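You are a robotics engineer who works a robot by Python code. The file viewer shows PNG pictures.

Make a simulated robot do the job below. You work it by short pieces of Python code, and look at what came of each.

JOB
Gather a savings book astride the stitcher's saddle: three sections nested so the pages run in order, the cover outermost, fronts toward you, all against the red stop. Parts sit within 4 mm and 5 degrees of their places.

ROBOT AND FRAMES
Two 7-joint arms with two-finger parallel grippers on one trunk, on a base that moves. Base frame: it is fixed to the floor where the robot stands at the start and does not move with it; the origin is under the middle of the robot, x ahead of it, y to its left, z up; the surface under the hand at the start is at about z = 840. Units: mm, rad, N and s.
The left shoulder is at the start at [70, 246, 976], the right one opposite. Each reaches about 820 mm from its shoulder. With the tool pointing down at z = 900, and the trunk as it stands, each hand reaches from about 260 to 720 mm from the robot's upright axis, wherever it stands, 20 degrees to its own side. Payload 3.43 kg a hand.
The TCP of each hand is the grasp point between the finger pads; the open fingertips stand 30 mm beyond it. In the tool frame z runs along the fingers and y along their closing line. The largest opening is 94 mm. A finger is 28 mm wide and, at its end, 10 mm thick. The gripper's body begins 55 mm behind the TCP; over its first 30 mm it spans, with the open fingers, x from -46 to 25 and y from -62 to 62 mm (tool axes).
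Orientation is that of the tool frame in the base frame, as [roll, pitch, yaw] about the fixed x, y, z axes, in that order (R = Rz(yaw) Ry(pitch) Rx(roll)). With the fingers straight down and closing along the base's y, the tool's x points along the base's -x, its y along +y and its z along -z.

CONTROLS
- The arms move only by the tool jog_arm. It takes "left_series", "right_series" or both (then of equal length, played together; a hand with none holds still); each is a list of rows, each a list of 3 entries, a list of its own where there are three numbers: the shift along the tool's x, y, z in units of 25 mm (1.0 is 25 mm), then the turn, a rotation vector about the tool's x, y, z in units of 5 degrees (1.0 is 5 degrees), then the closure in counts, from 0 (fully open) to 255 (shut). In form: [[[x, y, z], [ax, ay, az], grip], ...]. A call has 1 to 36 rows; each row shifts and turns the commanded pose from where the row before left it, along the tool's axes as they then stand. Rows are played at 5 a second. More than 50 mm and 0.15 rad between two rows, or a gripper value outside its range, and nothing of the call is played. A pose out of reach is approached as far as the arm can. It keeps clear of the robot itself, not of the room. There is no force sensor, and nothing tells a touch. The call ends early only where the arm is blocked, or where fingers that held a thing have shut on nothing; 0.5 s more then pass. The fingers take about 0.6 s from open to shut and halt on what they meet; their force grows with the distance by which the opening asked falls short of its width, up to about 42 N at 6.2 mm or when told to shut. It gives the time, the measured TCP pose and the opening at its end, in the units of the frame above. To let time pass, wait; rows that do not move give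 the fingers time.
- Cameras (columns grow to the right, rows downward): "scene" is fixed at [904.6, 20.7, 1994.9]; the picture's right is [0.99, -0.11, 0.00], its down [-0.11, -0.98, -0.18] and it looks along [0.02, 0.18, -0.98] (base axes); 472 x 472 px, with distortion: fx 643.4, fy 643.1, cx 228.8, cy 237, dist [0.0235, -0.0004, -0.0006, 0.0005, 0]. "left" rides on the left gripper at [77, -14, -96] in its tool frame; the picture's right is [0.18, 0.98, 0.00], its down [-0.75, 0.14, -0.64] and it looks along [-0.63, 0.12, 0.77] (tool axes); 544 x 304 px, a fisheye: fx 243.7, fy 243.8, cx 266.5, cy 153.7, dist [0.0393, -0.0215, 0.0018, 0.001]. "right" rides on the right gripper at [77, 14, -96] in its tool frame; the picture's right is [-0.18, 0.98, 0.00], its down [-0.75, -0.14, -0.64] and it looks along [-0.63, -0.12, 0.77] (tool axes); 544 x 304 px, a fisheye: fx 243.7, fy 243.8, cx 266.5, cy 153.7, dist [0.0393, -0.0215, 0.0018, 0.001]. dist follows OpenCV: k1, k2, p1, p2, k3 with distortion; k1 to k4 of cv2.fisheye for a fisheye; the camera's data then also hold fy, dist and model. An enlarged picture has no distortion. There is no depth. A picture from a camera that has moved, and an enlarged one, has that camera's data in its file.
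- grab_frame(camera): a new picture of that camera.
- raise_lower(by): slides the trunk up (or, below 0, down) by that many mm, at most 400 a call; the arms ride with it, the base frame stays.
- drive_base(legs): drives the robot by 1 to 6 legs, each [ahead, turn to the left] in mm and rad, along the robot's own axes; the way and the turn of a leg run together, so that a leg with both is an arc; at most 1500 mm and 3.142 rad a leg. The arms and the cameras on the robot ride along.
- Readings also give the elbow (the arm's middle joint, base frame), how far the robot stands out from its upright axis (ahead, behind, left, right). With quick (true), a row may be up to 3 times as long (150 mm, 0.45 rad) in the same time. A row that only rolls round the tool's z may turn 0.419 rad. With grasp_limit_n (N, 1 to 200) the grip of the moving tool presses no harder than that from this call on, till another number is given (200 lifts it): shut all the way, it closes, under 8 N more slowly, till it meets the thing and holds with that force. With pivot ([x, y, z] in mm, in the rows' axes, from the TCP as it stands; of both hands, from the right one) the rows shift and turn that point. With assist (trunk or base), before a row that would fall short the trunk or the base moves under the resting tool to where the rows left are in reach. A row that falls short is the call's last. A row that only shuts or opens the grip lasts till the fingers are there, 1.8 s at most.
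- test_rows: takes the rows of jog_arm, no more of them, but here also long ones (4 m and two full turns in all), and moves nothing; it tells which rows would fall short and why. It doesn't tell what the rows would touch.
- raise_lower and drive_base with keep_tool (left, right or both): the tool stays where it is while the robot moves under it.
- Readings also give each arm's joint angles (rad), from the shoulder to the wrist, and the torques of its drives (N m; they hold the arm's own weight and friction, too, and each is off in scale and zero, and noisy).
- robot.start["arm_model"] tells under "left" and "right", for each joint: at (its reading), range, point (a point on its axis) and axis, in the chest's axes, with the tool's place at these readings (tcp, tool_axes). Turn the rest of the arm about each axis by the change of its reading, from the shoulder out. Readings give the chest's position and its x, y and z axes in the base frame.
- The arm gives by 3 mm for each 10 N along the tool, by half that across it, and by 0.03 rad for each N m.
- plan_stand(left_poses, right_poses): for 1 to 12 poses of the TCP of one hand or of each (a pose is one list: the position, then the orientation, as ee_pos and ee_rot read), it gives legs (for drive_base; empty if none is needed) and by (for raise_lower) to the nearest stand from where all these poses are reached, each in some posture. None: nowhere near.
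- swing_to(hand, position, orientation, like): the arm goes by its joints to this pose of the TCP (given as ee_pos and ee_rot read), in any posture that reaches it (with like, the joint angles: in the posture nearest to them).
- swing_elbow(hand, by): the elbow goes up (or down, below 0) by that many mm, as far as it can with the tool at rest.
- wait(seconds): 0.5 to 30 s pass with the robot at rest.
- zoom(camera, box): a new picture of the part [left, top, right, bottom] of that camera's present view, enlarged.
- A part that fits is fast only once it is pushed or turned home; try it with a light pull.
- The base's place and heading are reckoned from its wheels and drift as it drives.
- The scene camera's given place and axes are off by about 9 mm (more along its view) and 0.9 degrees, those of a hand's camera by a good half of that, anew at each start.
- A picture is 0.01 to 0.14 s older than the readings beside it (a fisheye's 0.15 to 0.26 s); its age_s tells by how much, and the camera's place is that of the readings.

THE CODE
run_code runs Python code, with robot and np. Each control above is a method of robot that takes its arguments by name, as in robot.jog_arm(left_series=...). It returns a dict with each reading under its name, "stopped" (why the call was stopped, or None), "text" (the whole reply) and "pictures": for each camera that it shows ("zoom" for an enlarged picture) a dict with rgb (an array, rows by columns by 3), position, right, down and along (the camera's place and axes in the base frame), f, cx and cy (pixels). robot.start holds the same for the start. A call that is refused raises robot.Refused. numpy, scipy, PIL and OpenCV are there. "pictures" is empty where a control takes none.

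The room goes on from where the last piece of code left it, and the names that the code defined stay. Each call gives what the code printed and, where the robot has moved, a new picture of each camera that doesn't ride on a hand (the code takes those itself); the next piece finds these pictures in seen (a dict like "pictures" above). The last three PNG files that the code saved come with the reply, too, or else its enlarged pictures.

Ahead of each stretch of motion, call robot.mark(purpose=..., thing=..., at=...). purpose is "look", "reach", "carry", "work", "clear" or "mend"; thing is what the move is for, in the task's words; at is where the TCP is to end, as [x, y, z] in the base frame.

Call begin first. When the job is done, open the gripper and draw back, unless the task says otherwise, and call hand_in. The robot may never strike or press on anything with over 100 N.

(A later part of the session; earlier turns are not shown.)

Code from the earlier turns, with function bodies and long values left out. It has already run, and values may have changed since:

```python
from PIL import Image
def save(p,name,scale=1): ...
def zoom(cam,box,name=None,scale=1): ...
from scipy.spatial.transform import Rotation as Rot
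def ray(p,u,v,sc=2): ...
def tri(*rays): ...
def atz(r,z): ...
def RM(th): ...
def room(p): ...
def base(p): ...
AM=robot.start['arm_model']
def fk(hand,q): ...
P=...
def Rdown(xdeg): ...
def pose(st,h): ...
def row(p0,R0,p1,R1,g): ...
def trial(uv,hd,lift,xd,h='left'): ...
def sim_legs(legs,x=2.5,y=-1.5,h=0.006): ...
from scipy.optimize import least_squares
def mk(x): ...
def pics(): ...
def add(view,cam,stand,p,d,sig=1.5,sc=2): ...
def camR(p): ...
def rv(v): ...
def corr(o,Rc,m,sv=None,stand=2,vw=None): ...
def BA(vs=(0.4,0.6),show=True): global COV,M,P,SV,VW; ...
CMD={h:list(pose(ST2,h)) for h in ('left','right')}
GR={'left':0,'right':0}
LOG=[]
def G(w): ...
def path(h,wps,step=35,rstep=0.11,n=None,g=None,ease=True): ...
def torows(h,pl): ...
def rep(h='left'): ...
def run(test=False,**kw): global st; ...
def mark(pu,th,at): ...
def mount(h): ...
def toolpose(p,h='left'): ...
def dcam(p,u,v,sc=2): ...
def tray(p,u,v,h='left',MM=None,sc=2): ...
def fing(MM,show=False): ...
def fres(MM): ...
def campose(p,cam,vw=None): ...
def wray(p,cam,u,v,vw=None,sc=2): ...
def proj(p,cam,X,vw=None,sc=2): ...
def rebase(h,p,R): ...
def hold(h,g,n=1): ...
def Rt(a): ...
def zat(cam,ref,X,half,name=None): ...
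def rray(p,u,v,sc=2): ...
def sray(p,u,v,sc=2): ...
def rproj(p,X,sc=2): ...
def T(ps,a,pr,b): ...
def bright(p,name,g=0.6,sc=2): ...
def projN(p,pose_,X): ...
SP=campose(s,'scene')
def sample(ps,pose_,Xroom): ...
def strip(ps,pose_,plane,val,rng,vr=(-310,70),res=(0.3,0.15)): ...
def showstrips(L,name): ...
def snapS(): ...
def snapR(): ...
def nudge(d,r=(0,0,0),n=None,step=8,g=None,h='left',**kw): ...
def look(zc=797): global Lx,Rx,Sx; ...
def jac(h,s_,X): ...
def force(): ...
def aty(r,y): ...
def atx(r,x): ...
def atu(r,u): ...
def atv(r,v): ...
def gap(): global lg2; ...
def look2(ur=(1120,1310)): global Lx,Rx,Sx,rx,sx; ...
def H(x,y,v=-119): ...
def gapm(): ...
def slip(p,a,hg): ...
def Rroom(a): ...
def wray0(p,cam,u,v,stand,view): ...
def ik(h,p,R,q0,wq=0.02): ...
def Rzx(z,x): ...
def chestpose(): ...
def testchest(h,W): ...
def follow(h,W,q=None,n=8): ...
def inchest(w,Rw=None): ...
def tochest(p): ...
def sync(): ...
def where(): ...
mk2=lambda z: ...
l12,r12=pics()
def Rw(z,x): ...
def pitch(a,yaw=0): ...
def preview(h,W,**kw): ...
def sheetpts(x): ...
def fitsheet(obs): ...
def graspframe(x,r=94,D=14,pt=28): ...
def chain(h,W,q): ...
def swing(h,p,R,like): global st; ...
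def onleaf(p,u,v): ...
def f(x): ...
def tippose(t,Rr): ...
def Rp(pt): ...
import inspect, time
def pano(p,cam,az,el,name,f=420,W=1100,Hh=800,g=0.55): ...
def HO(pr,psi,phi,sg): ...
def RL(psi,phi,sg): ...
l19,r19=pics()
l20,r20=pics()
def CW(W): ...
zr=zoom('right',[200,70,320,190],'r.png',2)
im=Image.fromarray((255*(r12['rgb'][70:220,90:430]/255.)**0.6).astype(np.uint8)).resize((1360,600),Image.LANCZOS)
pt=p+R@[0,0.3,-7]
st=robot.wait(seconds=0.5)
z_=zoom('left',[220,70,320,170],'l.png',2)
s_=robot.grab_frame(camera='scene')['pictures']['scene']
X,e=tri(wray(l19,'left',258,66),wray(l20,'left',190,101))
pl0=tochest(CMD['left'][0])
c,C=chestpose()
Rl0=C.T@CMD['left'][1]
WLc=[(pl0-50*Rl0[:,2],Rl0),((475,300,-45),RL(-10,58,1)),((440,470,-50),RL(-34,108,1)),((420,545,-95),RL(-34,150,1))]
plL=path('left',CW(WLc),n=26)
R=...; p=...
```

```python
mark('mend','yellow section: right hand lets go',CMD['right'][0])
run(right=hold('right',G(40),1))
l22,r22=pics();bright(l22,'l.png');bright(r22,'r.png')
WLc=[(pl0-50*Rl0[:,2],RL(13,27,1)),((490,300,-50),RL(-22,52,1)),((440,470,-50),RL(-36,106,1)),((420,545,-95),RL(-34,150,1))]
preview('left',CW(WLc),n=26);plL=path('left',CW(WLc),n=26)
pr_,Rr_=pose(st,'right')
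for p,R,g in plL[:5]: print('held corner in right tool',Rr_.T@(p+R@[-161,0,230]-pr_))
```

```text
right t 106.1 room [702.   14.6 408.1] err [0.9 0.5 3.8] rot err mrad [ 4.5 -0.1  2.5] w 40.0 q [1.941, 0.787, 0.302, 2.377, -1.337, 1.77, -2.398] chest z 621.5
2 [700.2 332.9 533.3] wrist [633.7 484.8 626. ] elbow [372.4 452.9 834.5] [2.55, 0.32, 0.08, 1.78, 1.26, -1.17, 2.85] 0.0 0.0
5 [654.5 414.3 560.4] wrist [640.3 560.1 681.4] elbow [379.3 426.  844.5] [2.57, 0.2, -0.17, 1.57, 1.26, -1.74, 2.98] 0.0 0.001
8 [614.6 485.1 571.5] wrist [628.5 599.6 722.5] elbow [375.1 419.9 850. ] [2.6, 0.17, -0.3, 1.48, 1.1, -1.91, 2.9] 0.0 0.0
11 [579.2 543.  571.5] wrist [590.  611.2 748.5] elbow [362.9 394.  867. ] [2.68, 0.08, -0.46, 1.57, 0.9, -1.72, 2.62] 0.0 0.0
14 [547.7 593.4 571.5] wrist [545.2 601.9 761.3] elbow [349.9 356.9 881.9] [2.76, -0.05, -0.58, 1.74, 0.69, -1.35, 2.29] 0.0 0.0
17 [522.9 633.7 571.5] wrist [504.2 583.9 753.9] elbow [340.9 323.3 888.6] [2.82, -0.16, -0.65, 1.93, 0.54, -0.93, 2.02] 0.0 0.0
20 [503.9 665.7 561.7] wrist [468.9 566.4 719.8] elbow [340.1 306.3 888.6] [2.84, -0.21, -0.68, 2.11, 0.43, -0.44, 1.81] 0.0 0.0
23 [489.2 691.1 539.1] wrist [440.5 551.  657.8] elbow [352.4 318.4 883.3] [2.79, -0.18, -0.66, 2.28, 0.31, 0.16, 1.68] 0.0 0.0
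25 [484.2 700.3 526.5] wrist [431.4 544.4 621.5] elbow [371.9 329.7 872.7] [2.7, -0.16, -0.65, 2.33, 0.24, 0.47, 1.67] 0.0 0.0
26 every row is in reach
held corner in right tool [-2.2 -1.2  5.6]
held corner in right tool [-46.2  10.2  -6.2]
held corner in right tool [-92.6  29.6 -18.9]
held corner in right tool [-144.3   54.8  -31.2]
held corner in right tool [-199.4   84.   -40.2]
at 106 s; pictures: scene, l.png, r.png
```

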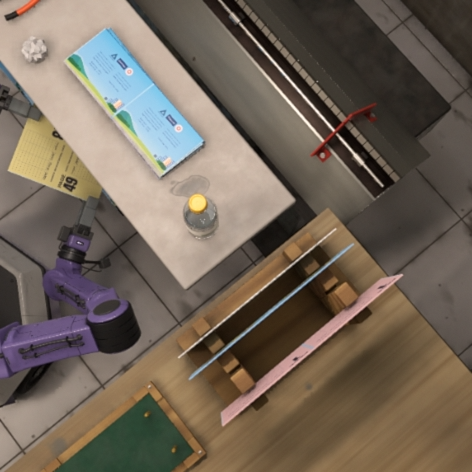

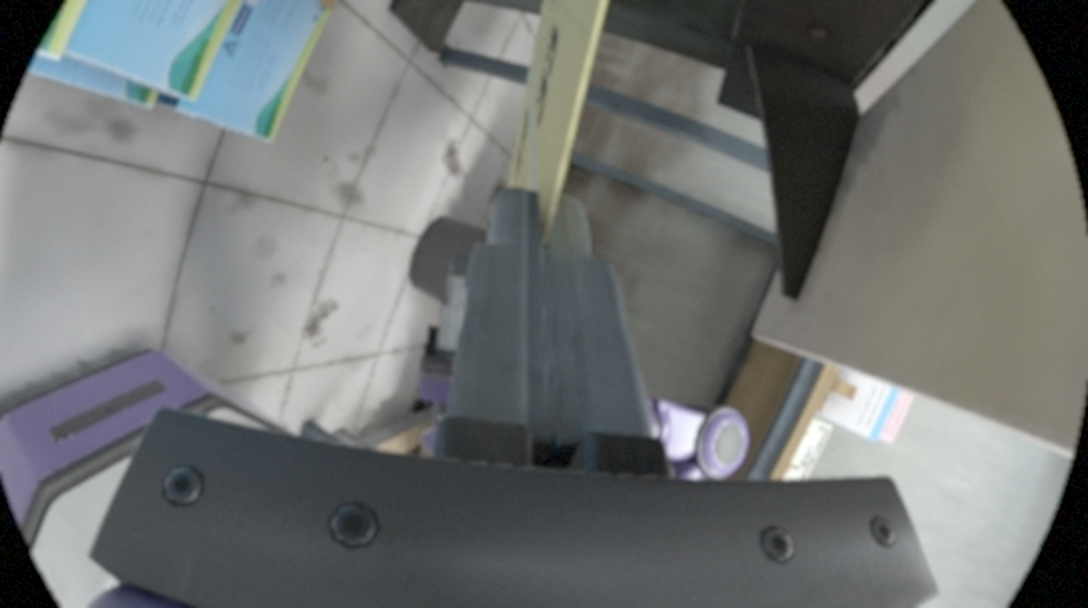

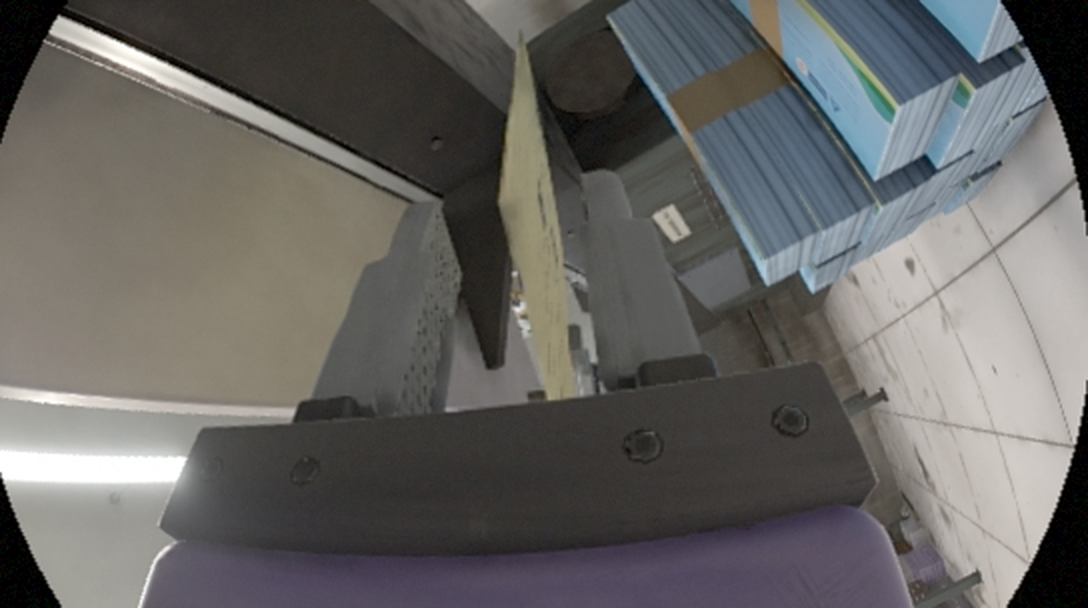

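```python
WLc=[(pl0-50*Rl0[:,2],Rl0),((470,300,-55),RL(10,58,1)),((445,470,-55),RL(-20,106,1)),((420,545,-95),RL(-34,150,1))]
preview('left',CW(WLc),n=28);plL=path('left',CW(WLc),n=28)
print([room(p+R@[77,-14,-96]).round().tolist() for p,R,g in plL[:16:2]])
print([room(p+R@[161,0,230]).round().tolist() for p,R,g in plL[:16:2]])
print([room(p+R@[161,0,7]).round().tolist() for p,R,g in plL[:16:2]])
mark('mend','yellow section: draw it clear of the shelf and turn it outside up',plL[-1][0])
run(left=plL);where()
l23,r23=pics();bright(l23,'l.png');bright(r23,'r.png')
```

```text
2 [701.7 327.3 530.8] wrist [608.5 470.4 614. ] elbow [358.5 461.6 838. ] [2.6, 0.37, 0.09, 1.9, 1.38, -0.98, 2.7] 0.0 0.0
5 [643.7 407.1 555.6] wrist [571.2 532.5 678.5] elbow [318.2 430.5 874.2] [2.81, 0.27, -0.17, 1.91, 1.15, -1.21, 2.97] 0.0 0.0
8 [596.9 477.2 566.5] wrist [554.  568.1 727.7] elbow [344.  358.1 884.5] [2.79, -0.03, -0.46, 1.85, 1.19, -1.5, 2.98] 0.0 0.0
11 [570.3 532.9 566.5] wrist [550.8 588.7 747.1] elbow [357.4 348.3 879.3] [2.75, -0.08, -0.56, 1.78, 1.03, -1.51, 2.85] 0.0 0.0
14 [551.  582.5 566.5] wrist [548.4 594.9 756.1] elbow [370.7 335.2 873.2] [2.7, -0.14, -0.65, 1.76, 0.86, -1.4, 2.61] 0.0 0.0
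17 [534.2 623.1 566.5] wrist [533.1 587.3 753.1] elbow [376.7 314.1 870. ] [2.69, -0.22, -0.71, 1.83, 0.71, -1.13, 2.35] 0.0 0.0
20 [516.5 653.9 563.4] wrist [503.6 571.8 734.3] elbow [376.1 291.9 868.9] [2.71, -0.3, -0.74, 1.99, 0.61, -0.75, 2.11] 0.0 0.0
23 [500.5 679.6 549.5] wrist [470.7 557.2 691.8] elbow [372.1 291.1 871.1] [2.73, -0.3, -0.71, 2.16, 0.51, -0.25, 1.87] 0.0 0.0
26 [486.2 698.2 529.6] wrist [436.5 545.8 631.5] elbow [371.6 321.8 873.1] [2.71, -0.19, -0.66, 2.31, 0.26, 0.37, 1.71] 0.0 0.0
27 [484.2 700.3 526.5] wrist [431.4 544.4 621.5] elbow [374.7 327.2 871.1] [2.69, -0.17, -0.66, 2.33, 0.22, 0.47, 1.7] 0.0 0.0
28 every row is in reach
[[748.0, 399.0, 536.0], [716.0, 447.0, 560.0], [683.0, 495.0, 591.0], [657.0, 536.0, 621.0], [640.0, 567.0, 641.0], [632.0, 588.0, 650.0], [629.0, 603.0, 658.0], [625.0, 611.0, 662.0]]
[[983.0, 193.0, 411.0], [950.0, 242.0, 430.0], [900.0, 302.0, 419.0], [842.0, 371.0, 393.0], [795.0, 436.0, 371.0], [762.0, 488.0, 356.0], [735.0, 536.0, 345.0], [714.0, 584.0, 338.0]]
[[872.0, 362.0, 505.0], [840.0, 410.0, 528.0], [804.0, 459.0, 544.0], [769.0, 505.0, 556.0], [744.0, 543.0, 561.0], [730.0, 568.0, 562.0], [720.0, 586.0, 562.0], [711.0, 599.0, 561.0]]
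left t 112.2 room [484.2 701.5 525.9] err [ 0.1  1.3 -0.6] rot err mrad [-0.3 -2.  -5.6] w 0.1 q [2.697, -0.175, -0.648, 2.321, 0.22, 0.466, 1.691] chest z 621.5
stand [223.4  66.7   0. ] 15.3 chest z 621.5 out [485.0, 272.0, 575.0, 522.0] stopped None
left tcp [484.2 701.5 525.9] elbow [374.2 329.2 869.7] [2.697, -0.175, -0.648, 2.321, 0.22, 0.466, 1.691]
right tcp [702.1  14.5 408.2] elbow [ 607.8 -289.2  670.9] [1.941, 0.787, 0.3, 2.377, -1.337, 1.768, -2.398]
at 112 s; pictures: scene, l.png, r.png
```

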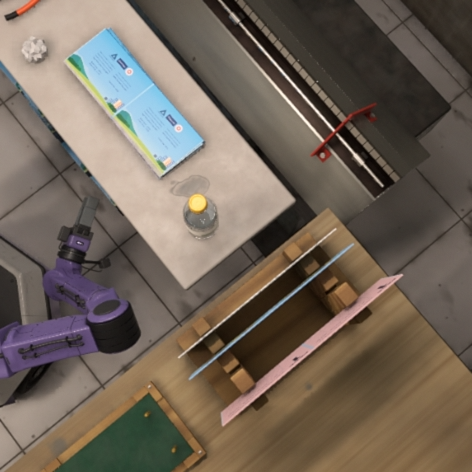

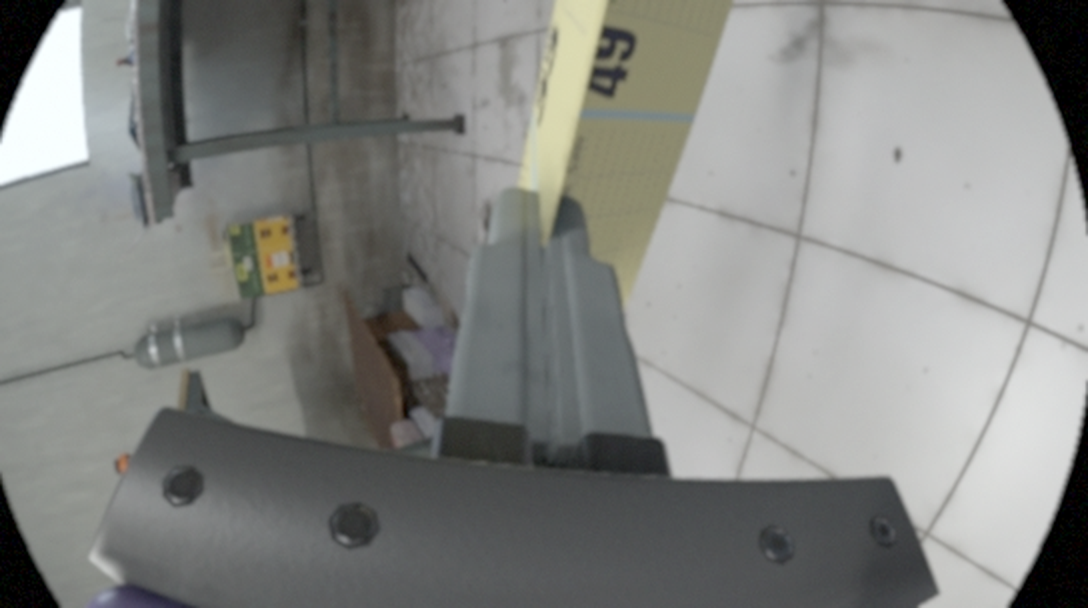

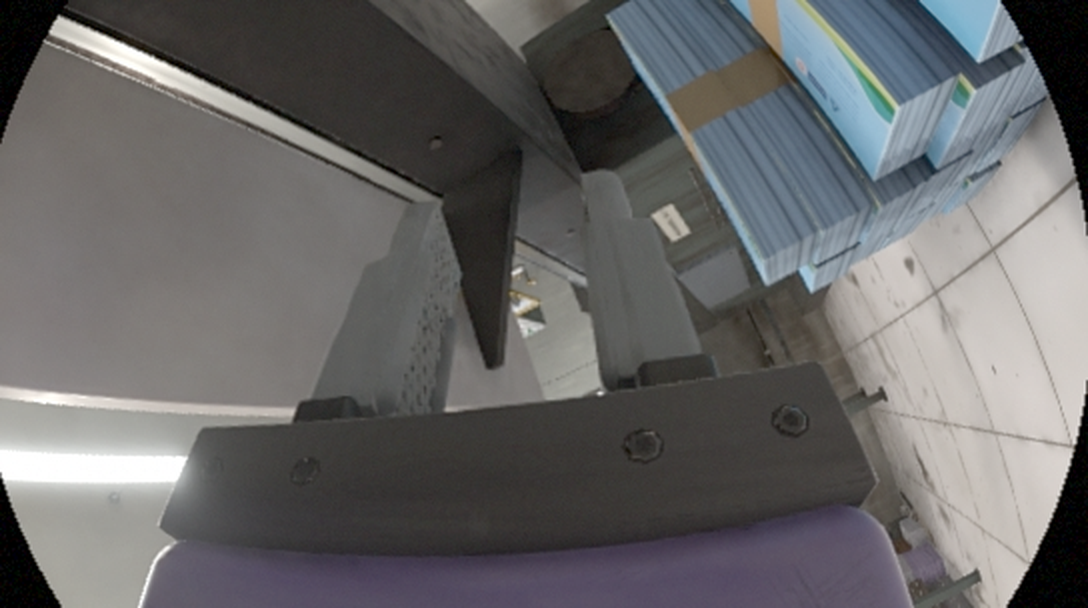

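```python
for uv in [(20,388),(200,403),(380,410)]: print('shelf edge',room(atz(wray(r23,'right',*uv),685)))
c,C=chestpose();q0=np.array(st['right_joint angles'])
HP=np.array([[14,30,30],[-14,30,30],[14,-30,30],[-14,-30,30],[25,62,-55],[25,-62,-55],[-46,62,-55],[-46,-62,-55],[100,35,-80],[100,-10,-80],[100,14,-125]])
q1,e,er=ik('right',np.array([390,-200,-70.]),Rdown(-100),np.array([2.85,0.1,0,2.0,0,-1.0,-2.0]));print(q1.round(2).tolist(),e,er,fk('right',q1)[2][3])
for t in np.linspace(0,1,11):
    q=q0+(q1-q0)*t;p,R,pts=fk('right',q);X=np.array([room(c+C@(p+R@h_)) for h_ in HP]);k=X[:,0].argmax()
    print(round(t,1),'tcp',room(c+C@p),'max u pt',X[k],'max u above 640',X[X[:,2]>640][:,0].max() if (X[:,2]>640).any() else None,'wrist',room(c+C@pts[5]),'elbow',room(c+C@pts[3]))
x,y,hd=st['robot x, y, heading']
def fl(v): 
    e=sim_legs([[0,v[0]],[v[1],v[2]]],x,y,hd)[-1];return (e-[424.5,189.1,-0.386])*[1,1,500]
sol=least_squares(fl,[-0.4,280,-0.8]).x;print(sol.round(3).tolist())
```

```text
shelf edge [765.2 -73.3 685. ]
shelf edge [766.7  56.3 685. ]
shelf edge [766.3 235.8 685. ]
[2.95, 0.58, 0.44, 2.17, -0.3, -1.34, -0.29] 0.09430773684983115 0.0016383934394455324 [ 144.3 -394.7  239.1]
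0.0 tcp [702.5  10.6 409.2] max u pt [741.5   5.6 430.4] max u above 640 None wrist [543.4 -93.3 408.9] elbow [ 606.7 -292.8  671.4]
0.1 tcp [707.5  46.9 419.6] max u pt [748.   49.4 438.4] max u above 640 None wrist [569.8 -83.6 430.4] elbow [ 603.3 -288.9  693.9]
0.2 tcp [708.6  74.1 425.5] max u pt [749.8  83.6 439.9] max u above 640 None wrist [593.9 -74.3 455.5] elbow [ 597.4 -285.5  716.5]
0.3 tcp [707.   91.3 429. ] max u pt [748.2 106.3 437.3] max u above 640 None wrist [615.  -65.6 484.1] elbow [ 589.  -282.8  738.7]
0.4 tcp [703.6  98.1 432.5] max u pt [744.3 116.6 433.2] max u above 640 None wrist [632.8 -57.4 515.6] elbow [ 578.1 -280.7  760.3]
0.5 tcp [698.7  95.  438.4] max u pt [746.3  48.  493.3] max u above 640 None wrist [646.8 -50.  549.8] elbow [ 564.7 -279.1  781. ]
0.6 tcp [692.2  82.9 448.5] max u pt [747.2  43.7 502.6] max u above 640 None wrist [656.9 -43.3 586. ] elbow [ 549.1 -278.1  800.4]
0.7 tcp [684.2  63.1 464.3] max u pt [744.4  30.3 517.2] max u above 640 None wrist [662.5 -37.6 623.9] elbow [ 531.2 -277.7  818.4]
0.8 tcp [674.7  37.3 486.5] max u pt [737.9   9.6 538.8] max u above 640 None wrist [663.7 -32.7 662.8] elbow [ 511.2 -277.7  834.5]
0.9 tcp [663.7   6.9 515.7] max u pt [728.2 -16.4 568.4] max u above 640 None wrist [660.2 -28.9 702.2] elbow [ 489.4 -278.1  848.7]
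1.0 tcp [651.7 -26.2 551.5] max u pt [715.8 -45.4 606.4] max u above 640 647.195624743808 wrist [652.  -26.1 741.5] elbow [ 466.  -278.9  860.6]
[-0.414, 285.21, -0.834]
at 112 s; pictures: none, as the robot has not moved
```

```python
a=np.radians(83);tl=np.radians(28)
Rob=Rzx([np.sin(tl)*np.cos(a),np.sin(tl)*np.sin(a),-np.cos(tl)],[-np.cos(a),-np.sin(a),0]);pob=np.array([400,-225,85.])+190*Rob[:,2]
def ikw(h,p,R,q0,w):
    rg=np.array(AM[h]['range'])
    def f(q):
        a,Ra,_=fk(h,q);return np.r_[(a-p)/100,Rot.from_matrix(Ra@R.T).as_rotvec(),np.array(w)*(q-q0)]
    return least_squares(f,q0,bounds=(rg[:,0]+0.03,rg[:,1]-0.03)).x
q1=ikw('right',pob,Rob,np.array([2.8,0.0,0,2.1,-0.5,-1.0,-0.3]),[0,0.05,0,0,0,0,0.001]);print(q1.round(2).tolist(),fk('right',q1)[2][3],pob)
plR=[];n=16;w=np.ones(n);w[0]=w[-1]=0.45;T_=np.cumsum(w)/w.sum();off=CMD['right'][0]-(c+C@fk('right',q0)[0])
for t in T_:
    q=q0+(q1-q0)*t;p,R,pts=fk('right',q);X=np.array([room(c+C@(p+R@h_)) for h_ in np.r_[HP,[[14,57,30],[14,-57,30],[-14,57,30],[-14,-57,30]]]]);k=X[:,0].argmax()
    U_,_,V_=np.linalg.svd(C@R);plR.append((c+C@p+off*(1-t),U_@V_,GR['right']*max(0,1-t*2)))
    print(round(t,2),'tcp',room(c+C@p),'max u pt',X[k],'wrist',room(c+C@pts[5]),'elbow',room(c+C@pts[3]))
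run(test=True,right=plR)
q=q0.copy()
for p,R,g in plR: q,e,er=ik('right',C.T@(p-c),C.T@R,q)
print('min-motion end',q.round(2).tolist(),fk('right',q)[2][3])
S=sim_legs([[0,sol[0]],[sol[1],sol[2]]],x,y,hd)
pl_,Rl_=pose(st,'left');pts={'Relb':fk('right',q1)[2][3],'Rcam':pob+Rob@[100,14,-96],'Rtcp':pob,'sheetR':tochest(pl_+Rl_@[161,0,120]),'sheetL':tochest(pl_+Rl_@[-161,0,120])}
for s_ in S[4::5]: print(room([s_[0],s_[1],0])[:2],{k:room(RM(s_[2])@v+[s_[0],s_[1],1155]).round().astype(int).tolist() for k,v in pts.items()})
```

```text
[2.94, 0.51, 0.29, 2.18, 0.11, -0.86, -0.97] [ 150.  -379.3  246.2] [ 410.9 -136.5  -82.8]
0.03 tcp [706.1  18.5 410.6] max u pt [752.4   6.4 455.9] wrist [550.9 -91.1 414.2] elbow [ 606.2 -291.1  678.2]
0.1 tcp [713.5  34.1 412.9] max u pt [762.2  27.4 456.7] wrist [567.2 -86.4 427.2] elbow [ 604.2 -287.4  693.5]
0.16 tcp [719.7  47.  414.3] max u pt [771.   45.4 455.7] wrist [582.7 -81.8 441.6] elbow [ 601.  -284.1  708.9]
0.23 tcp [724.9  57.1 415.6] max u pt [778.7  60.2 453.5] wrist [597.3 -77.4 457.3] elbow [ 596.7 -281.   724.3]
0.3 tcp [728.7  64.4 417.2] max u pt [785.   71.6 450.8] wrist [610.9 -73.2 474.3] elbow [ 591.1 -278.1  739.5]
0.37 tcp [731.2  69.2 419.7] max u pt [789.7  79.7 448.2] wrist [623.3 -69.3 492.5] elbow [ 584.3 -275.5  754.6]
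0.43 tcp [731.9  71.7 423.6] max u pt [792.4  84.7 446.2] wrist [634.5 -65.6 511.9] elbow [ 576.4 -273.2  769.3]
0.5 tcp [730.7  72.1 429.2] max u pt [792.9  86.9 445.4] wrist [644.4 -62.1 532.3] elbow [ 567.3 -271.1  783.6]
0.57 tcp [727.5  70.9 436.9] max u pt [790.8  86.7 446.2] wrist [652.8 -59.  553.7] elbow [ 557.1 -269.2  797.3]
0.63 tcp [722.1  68.4 446.7] max u pt [786.   84.5 449. ] wrist [659.8 -56.2 575.9] elbow [ 545.8 -267.6  810.5]
0.7 tcp [714.5  64.8 458.8] max u pt [778.3  80.6 454. ] wrist [665.1 -53.8 598.8] elbow [ 533.5 -266.3  823. ]
0.77 tcp [704.6  60.5 473.2] max u pt [767.7  75.4 461.4] wrist [668.9 -51.7 622.4] elbow [ 520.2 -265.1  834.6]
0.84 tcp [692.5  55.4 489.8] max u pt [754.3  69.2 471.2] wrist [670.9 -50.  646.4] elbow [ 505.9 -264.2  845.4]
0.9 tcp [678.5  49.8 508.5] max u pt [742.    9.5 551.3] wrist [671.2 -48.6 670.8] elbow [ 490.7 -263.4  855.3]
0.97 tcp [662.7  43.6 528.9] max u pt [729.7   4.6 567.6] wrist [669.7 -47.7 695.4] elbow [ 474.8 -262.8  864.1]
1.0 tcp [655.1  40.6 538.7] max u pt [723.5   2.2 575.4] wrist [668.4 -47.4 706.5] elbow [ 467.3 -262.6  867.7]
TEST 16 every row is in reach
min-motion end [2.91, 0.57, 0.33, 2.19, 0.01, -0.87, -0.88] [ 153.5 -394.4  236.2]
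[223.4  66.7] {'Relb': [433, -283, 1401], 'Rcam': [643, -135, 1110], 'Rtcp': [651, -1, 1072], 'sheetR': [739, 700, 1000], 'sheetL': [447, 836, 999]}
[223.4  66.7] {'Relb': [396, -303, 1401], 'Rcam': [619, -177, 1110], 'Rtcp': [642, -45, 1072], 'sheetR': [802, 644, 1000], 'sheetL': [526, 809, 999]}
[223.4  66.7] {'Relb': [357, -319, 1401], 'Rcam': [592, -217, 1110], 'Rtcp': [628, -88, 1072], 'sheetR': [859, 581, 1000], 'sheetL': [601, 774, 999]}
[223.4  66.7] {'Relb': [316, -331, 1401], 'Rcam': [561, -253, 1110], 'Rtcp': [610, -129, 1072], 'sheetR': [908, 512, 1000], 'sheetL': [672, 731, 999]}
[292.4  49. ] {'Relb': [301, -359, 1401], 'Rcam': [556, -334, 1110], 'Rtcp': [630, -222, 1072], 'sheetR': [1055, 343, 1000], 'sheetL': [869, 606, 999]}
[356.1  17.4] {'Relb': [280, -383, 1401], 'Rcam': [535, -412, 1110], 'Rtcp': [630, -318, 1072], 'sheetR': [1163, 147, 1000], 'sheetL': [1035, 443, 999]}
[412.  -26.7] {'Relb': [255, -403, 1401], 'Rcam': [498, -484, 1110], 'Rtcp': [611, -411, 1072], 'sheetR': [1228, -66, 1000], 'sheetL': [1164, 249, 999]}
[457.5 -81.4] {'Relb': [226, -417, 1401], 'Rcam': [447, -546, 1110], 'Rtcp': [573, -499, 1072], 'sheetR': [1248, -289, 1000], 'sheetL': [1251, 33, 999]}
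at 112 s; pictures: scene
```

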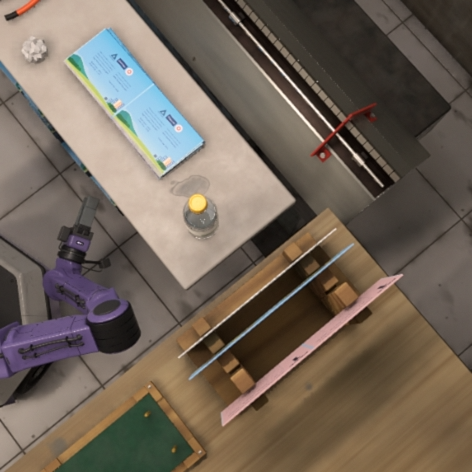

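```python
mark('mend','yellow section: bring it back up to working height',CMD['left'][0]+[0,0,533])
st=robot.raise_lower(by=400);print(st['stopped'])
if not st['stopped']: st=robot.raise_lower(by=float(1155-st['chest position'][2]))
sync();where();print(st['left_width'])
c,C=chestpose();q0=np.array(st['right_joint angles'])
pob=np.array([455,-230,205.])+190*Rob[:,2]
q1=ikw('right',pob,Rob,np.array([2.8,0.1,0,1.6,-0.3,-1.3,-0.6]),[0,0.05,0,0,0,0,0.001]);print(q1.round(2).tolist(),fk('right',q1)[2][3],pob)
for k,v in {'elb':fk('right',q1)[2][3],'tcp':pob}.items(): print(k,room(RM(-0.386)@v+[424.5,189.1,1155]))
l24,r24=pics();bright(l24,'l.png');bright(r24,'r.png')
```

```text
None
stand [223.5  66.6   0. ] 15.3 chest z 1155.8 out [485.0, 272.0, 575.0, 523.0] stopped None
left tcp [ 485.2  700.9 1060.7] elbow [ 370.8  326.6 1405.4] [2.698, -0.171, -0.644, 2.321, 0.229, 0.468, 1.682]
right tcp [701.8  13.9 943.1] elbow [ 607.  -292.  1205.2] [1.939, 0.791, 0.302, 2.377, -1.339, 1.766, -2.398]
0.1
[2.94, 0.45, 0.38, 1.79, 0.32, -1.31, -0.79] [ 150.8 -362.   254.6] [ 465.9 -141.5   37.2]
elb [ 240.5 -408.  1409.6]
tcp [ 599.  -547.3 1192.2]
at 120 s; pictures: scene, l.png, r.png
```

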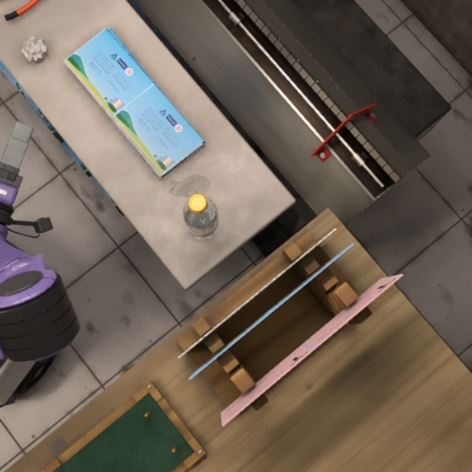

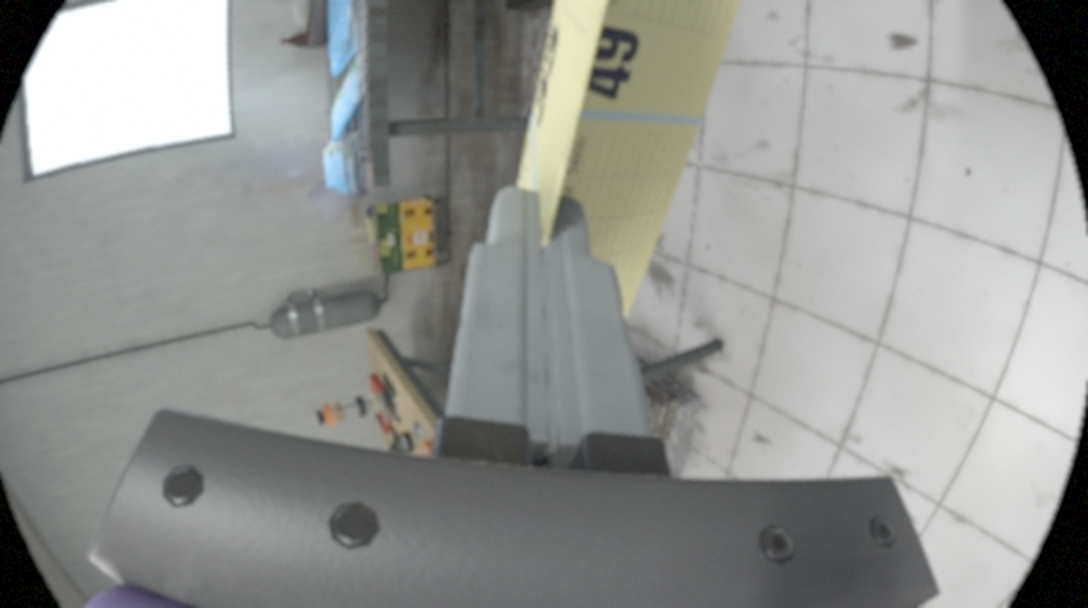

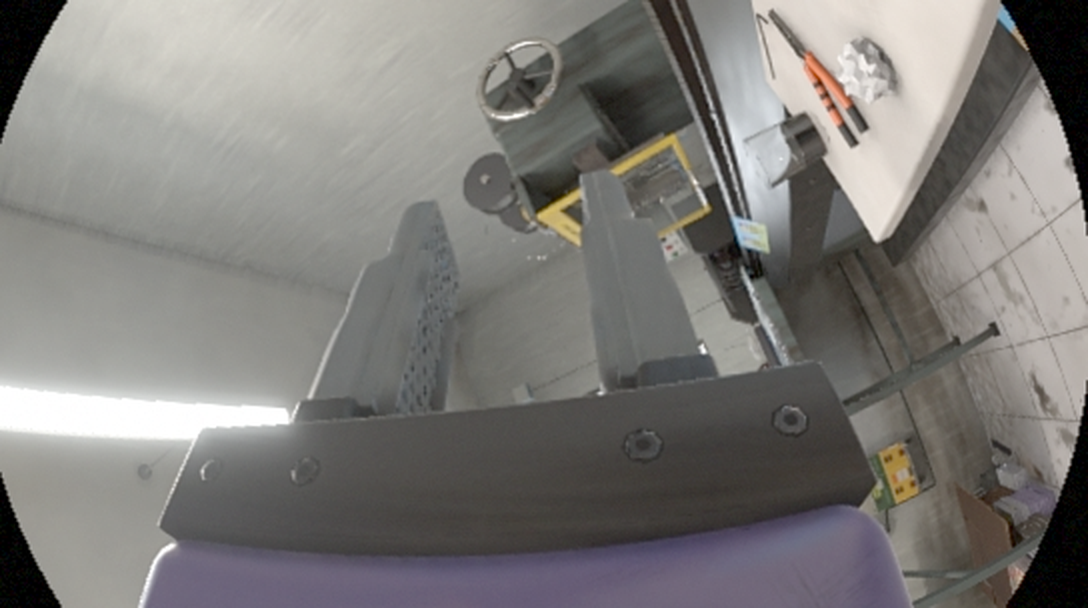

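```python
for a_,b_ in [((712,210),((928-816)/1.5*2,265/1.5*2)),((538,215),((862-816)/1.5*2,368/1.5*2))]:
    X,e=tri(wray(r24,'right',*a_),wray(r12,'right',*b_));print('guard',room(X),e)
for uv in [(678,135),(712,210),(538,215),(520,80),(640,5)]: print(uv,atu(wray(r24,'right',*uv),1130),atu(wray(r24,'right',*uv),1350))
for w_ in [(470,-200,300),(480,-190,340)]:
    pob=np.array(w_,float)+190*Rob[:,2]
    q1=ikw('right',pob,Rob,np.array([2.8,0.1,0,1.3,0,-1.8,-0.6]),[0,0.02,0,0,0,0,0.001]);print(q1.round(2).tolist(),fk('right',q1)[2][3],pob)
    for k,v in {'elb':fk('right',q1)[2][3],'tcp':pob}.items(): print(k,room(RM(-0.386)@v+[424.5,189.1,1155]))
print([ (s_['right_joint angles'],room(s_['right_elbow'])) for s_,_ in LOG if abs(s_['robot x, y, heading'][2]+0.386)<0.01][-1])
```

```text
guard [1000.3  643.4  903.8] [59.1 59.1]
guard [1155.9  720.5 1168.4] [2.4 2.4]
(678, 135) [1130.   694.4  850.7] [1350.  1053.3  830.1]
(712, 210) [1130.  1086.8  853.3] [1350.  1625.6  833.8]
(538, 215) [1130.   682.9 1154.3] [1350.  1036.4 1272.8]
(520, 80) [1130.   368.2  999.4] [1350.   577.5 1046.9]
(640, 5) [1130.   371.3  814. ] [1350.   582.   776.6]
[2.94, 0.26, 0.4, 1.48, 0.61, -1.62, -0.65] [ 154.  -309.5  271.4] [ 480.9 -111.5  132.2]
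elb [ 285.9 -381.6 1426.4]
tcp [ 632.2 -543.1 1287.2]
[2.93, 0.1, 0.29, 1.29, 0.86, -1.8, -0.63] [ 159.6 -266.8  276.2] [ 490.9 -101.5  172.2]
elb [ 324.4 -362.4 1431.2]
tcp [ 646.1 -545.9 1327.2]
([2.611, 0.22, 1.412, 1.613, 0.106, -2.011, 0.398], array([ 346.1, -420.4, 1402.5]))
at 120 s; pictures: none, as the robot has not moved
```

```python
tl=np.radians(20);a=np.radians(88)
Rob=Rzx([np.sin(tl)*np.cos(a),np.sin(tl)*np.sin(a),-np.cos(tl)],[-np.cos(a),-np.sin(a),0]);pob=np.array([478,-190,325.])+190*Rob[:,2]
q1=ikw('right',pob,Rob,np.array([2.8,0.2,0.6,1.3,0,-1.8,-0.6]),[0.01,0.02,0,0,0,0,0.001]);print(q1.round(2).tolist())
def jpath(h,q1,n,g1=None,end=None):
    c,C=chestpose();q0=np.array(st[h+'_joint angles']);w=np.ones(n);w[0]=w[-1]=0.45;out=[]
    def F(q):
        p,R,_=fk(h,q);U_,_,V_=np.linalg.svd(C@R);return c+C@p,U_@V_
    p0,R0=F(q0);o0=CMD[h][0]-p0;r0=Rot.from_matrix(CMD[h][1]@R0.T).as_rotvec();p1,R1=F(q1)
    o1,r1=(np.zeros(3),np.zeros(3)) if end is None else (end[0]-p1,Rot.from_matrix(end[1]@R1.T).as_rotvec())
    for t in np.cumsum(w)/w.sum():
        p,R=F(q0+(q1-q0)*t);out.append((p+o0*(1-t)+o1*t,rv(r0*(1-t)+r1*t)@R,GR[h] if g1 is None else GR[h]+(g1-GR[h])*min(1,2*t)))
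    return out
def simpl(h,pl,every=3):
    c,C=chestpose();q=np.array(st[h+'_joint angles'])
    for i,(p,R,g) in enumerate(pl):
        q,e,er=ik(h,C.T@(p-c),C.T@R,q);pts=fk(h,q)[2]
        if i%every==every-1 or i==len(pl)-1: print(i,room(p),'wrist',room(c+C@pts[5]),'elbow',room(c+C@pts[3]),q.round(2).tolist(),round(e,1),round(er,3))
    return q
plR=jpath('right',q1,20,0);q=simpl('right',plR)
el=room(RM(-0.386)@fk('right',q)[2][3]+[424.5,189.1,1155]);print('elbow at work stand',el)
if el[0]>290:
    mark('mend','yellow section: tuck the free right arm for the drive back to the saddle',plR[-1][0])
    run(right=plR);where();print(room(RM(-0.386)@tochest(st['right_elbow'])+[424.5,189.1,1155]))
```

```text
[2.9, 0.21, 0.42, 1.35, 0.61, -1.83, -0.61]
2 [747.7  47.6 935.5] wrist [608.8 -79.  963.6] elbow [ 610.2 -259.1 1246.9] [2.08, 0.65, 0.28, 2.24, -1.09, 1.34, -2.13] 0.0 0.0
5 [802.   65.9 940.3] wrist [ 683.7  -62.3 1015.4] elbow [ 599.3 -235.1 1290.7] [2.24, 0.54, 0.29, 2.08, -0.82, 0.77, -1.79] 0.0 0.0
8 [839.   70.2 976.5] wrist [ 743.6  -44.4 1094.2] elbow [ 581.1 -230.2 1321.8] [2.37, 0.51, 0.34, 1.92, -0.57, 0.17, -1.48] 0.0 0.0
11 [ 844.7   73.9 1047. ] wrist [ 780.   -26.8 1194.5] elbow [ 558.9 -225.8 1350.2] [2.5, 0.48, 0.41, 1.75, -0.28, -0.43, -1.21] 0.0 0.0
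14 [ 814.5   79.5 1143.7] wrist [ 786.3  -10.9 1308.4] elbow [ 531.1 -217.5 1378.3] [2.63, 0.43, 0.48, 1.59, 0.01, -1.0, -0.92] 0.0 0.0
17 [ 754.    77.6 1251.5] wrist [ 758.8    2.4 1425.9] elbow [ 498.3 -208.3 1403. ] [2.77, 0.37, 0.56, 1.43, 0.29, -1.57, -0.62] 0.0 0.0
19 [ 718.2   70.7 1302.3] wrist [ 733.2    7.6 1480.8] elbow [ 480.4 -202.9 1413.7] [2.83, 0.34, 0.6, 1.35, 0.44, -1.84, -0.48] 0.0 0.0
elbow at work stand [ 285.6 -411.4 1412.9]
at 120 s; pictures: none, as the robot has not moved
```

```python
tl=np.radians(8);a=np.radians(48)
Rob=Rzx([np.sin(tl)*np.cos(a),np.sin(tl)*np.sin(a),-np.cos(tl)],[-np.cos(a),-np.sin(a),0]);pob=np.array([478,-180,335.])+190*Rob[:,2]
q1=ikw('right',pob,Rob,np.array([2.85,0.1,0.4,1.3,0.5,-2.0,-0.9]),[0.01,0.03,0,0,0,0,0.001]);print(q1.round(2).tolist())
for k,v in {'elb':fk('right',q1)[2][3],'tcp':pob}.items(): print(k,room(RM(-0.386)@v+[424.5,189.1,1155]))
pl=jpath('right',q1,12);print([room(p).round().tolist() for p,R,g in pl])
assert min(room(p)[1] for p,R,g in pl)>-60
pp,Rq=inchest(pob,Rob)
mark('mend','yellow section: tuck the free right arm for the drive back to the saddle',pp)
swing('right',pp,Rq,q1);where()
el=room(RM(-0.386)@tochest(st['right_elbow'])+[424.5,189.1,1155]);print('elbow at work stand',el)
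assert el[0]>295
x,y,hd=st['robot x, y, heading'];sol=least_squares(fl,[-0.4,280,-0.8]).x
mark('mend','yellow section: carry it back to the saddle',RM(-0.386)@tochest(st['left_ee_pos'])+[424.5,189.1,1155])
st=robot.drive_base(legs=[[0,float(sol[0])],[float(sol[1]),float(sol[2])]]);sync();where()
l25,r25=pics();bright(l25,'l.png');bright(r25,'r.png',0.8)
s25=robot.grab_frame(camera='scene')['pictures']['scene'];save(s25,'s.png',2)
```

```text
[2.93, 0.1, 0.32, 1.31, 0.51, -1.87, 0.04]
elb [ 324.4 -361.8 1431.4]
tcp [ 599.8 -582.6 1301.8]
[[716.0, 27.0, 940.0], [748.0, 49.0, 933.0], [781.0, 61.0, 931.0], [812.0, 64.0, 938.0], [837.0, 62.0, 957.0], [853.0, 58.0, 989.0], [858.0, 55.0, 1033.0], [851.0, 53.0, 1086.0], [831.0, 52.0, 1146.0], [801.0, 50.0, 1210.0], [762.0, 45.0, 1274.0], [742.0, 41.0, 1303.0]]
right t 124.3 room [ 743.2   40.7 1303.4] err [ 0.8 -0.1  0.8] rot err mrad [ 1.9  0.8 -0.9] w 40.0 q [2.929, 0.115, 0.326, 1.309, 0.494, -1.871, 0.051] chest z 1155.3
stopped None
stand [223.4  66.7   0. ] 15.3 chest z 1155.3 out [542.0, 272.0, 575.0, 334.0] stopped None
left tcp [ 485.8  701.2 1061.7] elbow [ 371.9  329.7 1406.9] [2.7, -0.173, -0.646, 2.321, 0.23, 0.464, 1.681]
right tcp [ 743.2   40.7 1303.4] elbow [ 446.  -152.1 1431.1] [2.929, 0.115, 0.326, 1.309, 0.494, -1.871, 0.051]
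elbow at work stand [ 323.1 -363.1 1430.8]
stand [455.8 -80.9   0. ] -55.7 chest z 1154.1 out [543.0, 272.0, 574.0, 335.0] stopped None
left tcp [1143.4 -127.8 1061.4] elbow [ 754.2 -137.9 1404.7] [2.7, -0.178, -0.646, 2.321, 0.236, 0.459, 1.677]
right tcp [ 599.9 -584.4 1302.9] elbow [ 322.3 -363.9 1430.2] [2.929, 0.117, 0.326, 1.311, 0.494, -1.873, 0.049]
at 129 s; pictures: scene, l.png, r.png, s.png
```

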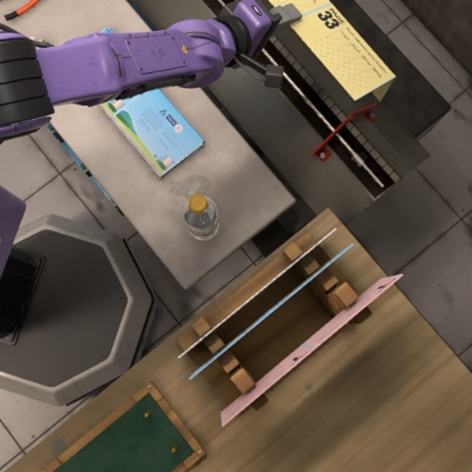

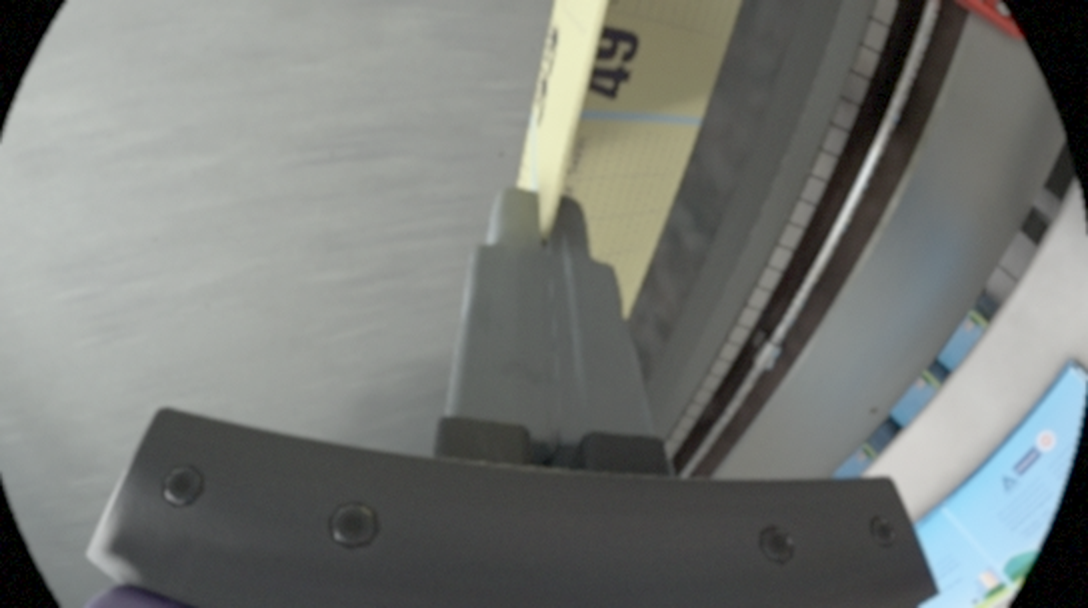

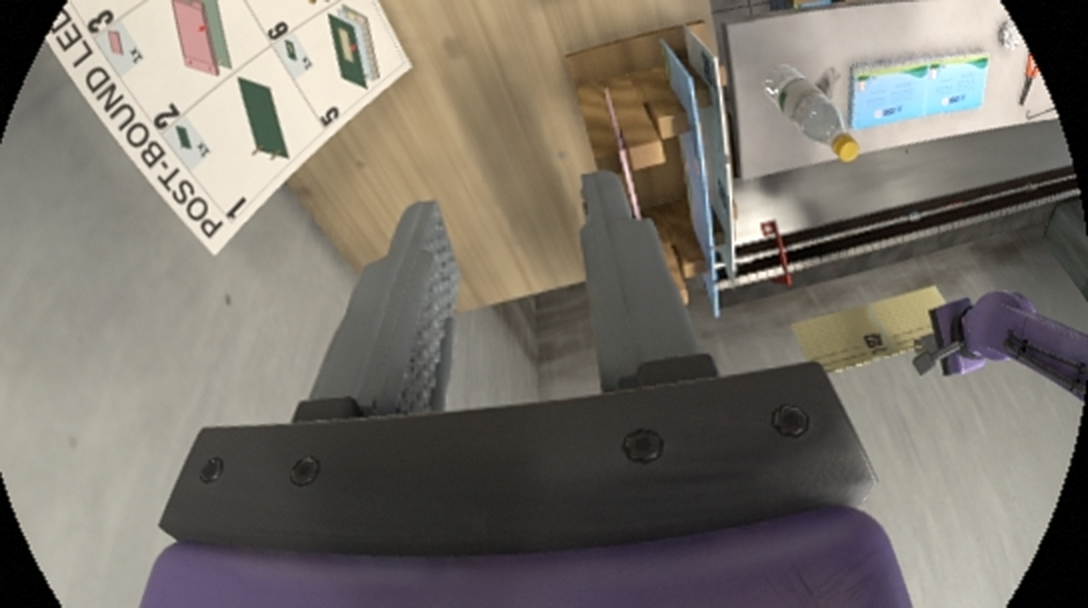

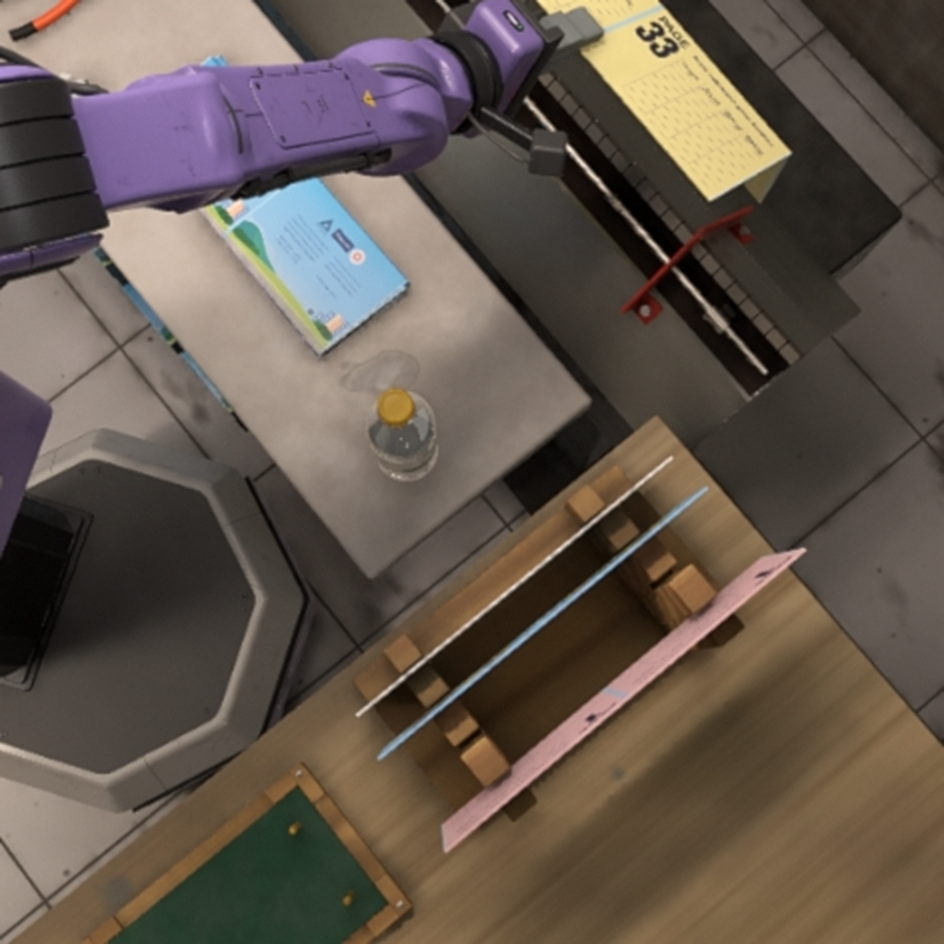

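```python
sc=[(k,v['rgb'].shape,round(v['f']),room(v['along']).round(2).tolist()) for k,v in globals().items() if isinstance(v,dict) and 'rgb' in v and v['position'][2]>1900];print(sc)
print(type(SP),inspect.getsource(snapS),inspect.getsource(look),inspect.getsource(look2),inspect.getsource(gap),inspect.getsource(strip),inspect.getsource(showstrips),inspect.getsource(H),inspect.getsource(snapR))
print({k:room(v).round(1).tolist() for k,v in P.items()})
zs1=zoom('scene',[270,0,410,140],'a.png',2)
zr1=zoom('right',[325,85,435,195],'b.png',2)
zr2=zoom('right',[280,0,380,100],'c.png',2)
```

```text
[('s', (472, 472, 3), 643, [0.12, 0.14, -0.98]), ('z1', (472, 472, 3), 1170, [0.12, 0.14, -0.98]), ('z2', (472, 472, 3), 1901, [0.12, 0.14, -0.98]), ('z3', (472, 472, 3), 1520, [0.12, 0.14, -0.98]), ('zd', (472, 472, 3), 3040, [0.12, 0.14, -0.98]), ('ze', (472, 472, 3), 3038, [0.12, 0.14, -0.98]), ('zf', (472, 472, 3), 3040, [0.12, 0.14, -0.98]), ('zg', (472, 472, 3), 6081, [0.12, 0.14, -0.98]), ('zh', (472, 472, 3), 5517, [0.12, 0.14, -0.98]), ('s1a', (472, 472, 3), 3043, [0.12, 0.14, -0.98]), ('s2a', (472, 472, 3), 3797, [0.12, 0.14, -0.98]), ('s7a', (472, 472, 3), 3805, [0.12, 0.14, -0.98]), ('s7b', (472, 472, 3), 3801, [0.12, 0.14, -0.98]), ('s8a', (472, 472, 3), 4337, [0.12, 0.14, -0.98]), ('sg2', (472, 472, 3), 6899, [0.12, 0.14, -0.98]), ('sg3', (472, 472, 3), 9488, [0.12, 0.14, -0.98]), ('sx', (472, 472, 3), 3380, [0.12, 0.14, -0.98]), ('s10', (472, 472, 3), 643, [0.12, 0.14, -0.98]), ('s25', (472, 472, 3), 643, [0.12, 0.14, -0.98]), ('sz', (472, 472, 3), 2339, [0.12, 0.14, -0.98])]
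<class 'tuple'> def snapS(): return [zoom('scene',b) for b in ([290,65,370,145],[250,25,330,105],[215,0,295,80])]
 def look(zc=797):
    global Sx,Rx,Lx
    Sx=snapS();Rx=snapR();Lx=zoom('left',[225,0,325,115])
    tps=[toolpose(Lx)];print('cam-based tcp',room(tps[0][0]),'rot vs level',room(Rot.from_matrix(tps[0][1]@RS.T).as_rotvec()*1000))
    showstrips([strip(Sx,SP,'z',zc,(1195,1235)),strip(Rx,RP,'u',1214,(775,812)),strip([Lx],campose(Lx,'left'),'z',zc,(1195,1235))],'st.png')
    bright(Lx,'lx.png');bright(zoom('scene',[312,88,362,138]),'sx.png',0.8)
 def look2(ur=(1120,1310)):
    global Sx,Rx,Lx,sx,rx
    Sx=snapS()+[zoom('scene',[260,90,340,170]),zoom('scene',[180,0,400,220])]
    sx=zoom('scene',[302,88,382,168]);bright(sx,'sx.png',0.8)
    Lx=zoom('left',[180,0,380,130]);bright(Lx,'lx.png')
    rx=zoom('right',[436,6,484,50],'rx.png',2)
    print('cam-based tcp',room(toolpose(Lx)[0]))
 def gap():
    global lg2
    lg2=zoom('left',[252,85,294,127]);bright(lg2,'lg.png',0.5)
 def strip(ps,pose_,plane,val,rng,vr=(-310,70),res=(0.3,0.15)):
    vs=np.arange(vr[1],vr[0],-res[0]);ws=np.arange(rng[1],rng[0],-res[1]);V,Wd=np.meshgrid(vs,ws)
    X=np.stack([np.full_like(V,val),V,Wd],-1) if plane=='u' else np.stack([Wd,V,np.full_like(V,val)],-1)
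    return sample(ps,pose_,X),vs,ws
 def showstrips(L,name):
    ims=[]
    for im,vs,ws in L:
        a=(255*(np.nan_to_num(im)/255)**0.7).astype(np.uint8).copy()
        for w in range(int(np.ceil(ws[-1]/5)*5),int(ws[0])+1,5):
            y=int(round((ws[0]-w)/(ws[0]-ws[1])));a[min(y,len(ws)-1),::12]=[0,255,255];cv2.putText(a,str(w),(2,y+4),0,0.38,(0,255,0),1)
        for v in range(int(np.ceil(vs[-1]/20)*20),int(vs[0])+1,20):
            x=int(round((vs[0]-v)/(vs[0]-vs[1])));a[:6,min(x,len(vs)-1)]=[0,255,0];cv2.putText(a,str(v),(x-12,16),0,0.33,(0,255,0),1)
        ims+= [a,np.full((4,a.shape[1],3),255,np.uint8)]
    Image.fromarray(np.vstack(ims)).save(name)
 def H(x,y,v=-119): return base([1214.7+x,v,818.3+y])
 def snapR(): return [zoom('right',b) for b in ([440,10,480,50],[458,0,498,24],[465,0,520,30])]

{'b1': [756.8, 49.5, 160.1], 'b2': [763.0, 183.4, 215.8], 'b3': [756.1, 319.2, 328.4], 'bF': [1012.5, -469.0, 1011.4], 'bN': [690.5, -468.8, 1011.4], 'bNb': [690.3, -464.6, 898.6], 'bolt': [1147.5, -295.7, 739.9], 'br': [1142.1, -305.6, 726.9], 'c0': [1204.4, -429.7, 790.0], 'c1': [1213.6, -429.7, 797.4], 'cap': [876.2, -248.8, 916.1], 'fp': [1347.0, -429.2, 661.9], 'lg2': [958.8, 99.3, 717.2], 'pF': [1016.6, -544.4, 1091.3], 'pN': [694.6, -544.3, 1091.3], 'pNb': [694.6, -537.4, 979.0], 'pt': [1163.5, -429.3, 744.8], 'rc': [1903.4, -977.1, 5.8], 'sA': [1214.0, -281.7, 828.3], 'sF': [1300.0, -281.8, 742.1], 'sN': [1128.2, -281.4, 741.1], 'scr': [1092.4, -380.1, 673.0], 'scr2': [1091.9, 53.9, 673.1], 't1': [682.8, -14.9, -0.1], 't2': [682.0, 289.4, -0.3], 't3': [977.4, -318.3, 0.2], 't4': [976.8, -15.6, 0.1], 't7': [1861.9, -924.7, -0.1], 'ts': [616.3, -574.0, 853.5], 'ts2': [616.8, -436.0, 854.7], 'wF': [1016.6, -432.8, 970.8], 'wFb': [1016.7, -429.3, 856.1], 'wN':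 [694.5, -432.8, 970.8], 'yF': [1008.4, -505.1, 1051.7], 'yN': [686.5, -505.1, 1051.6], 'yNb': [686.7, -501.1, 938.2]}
at 129 s; pictures: a.png, b.png, c.png
```

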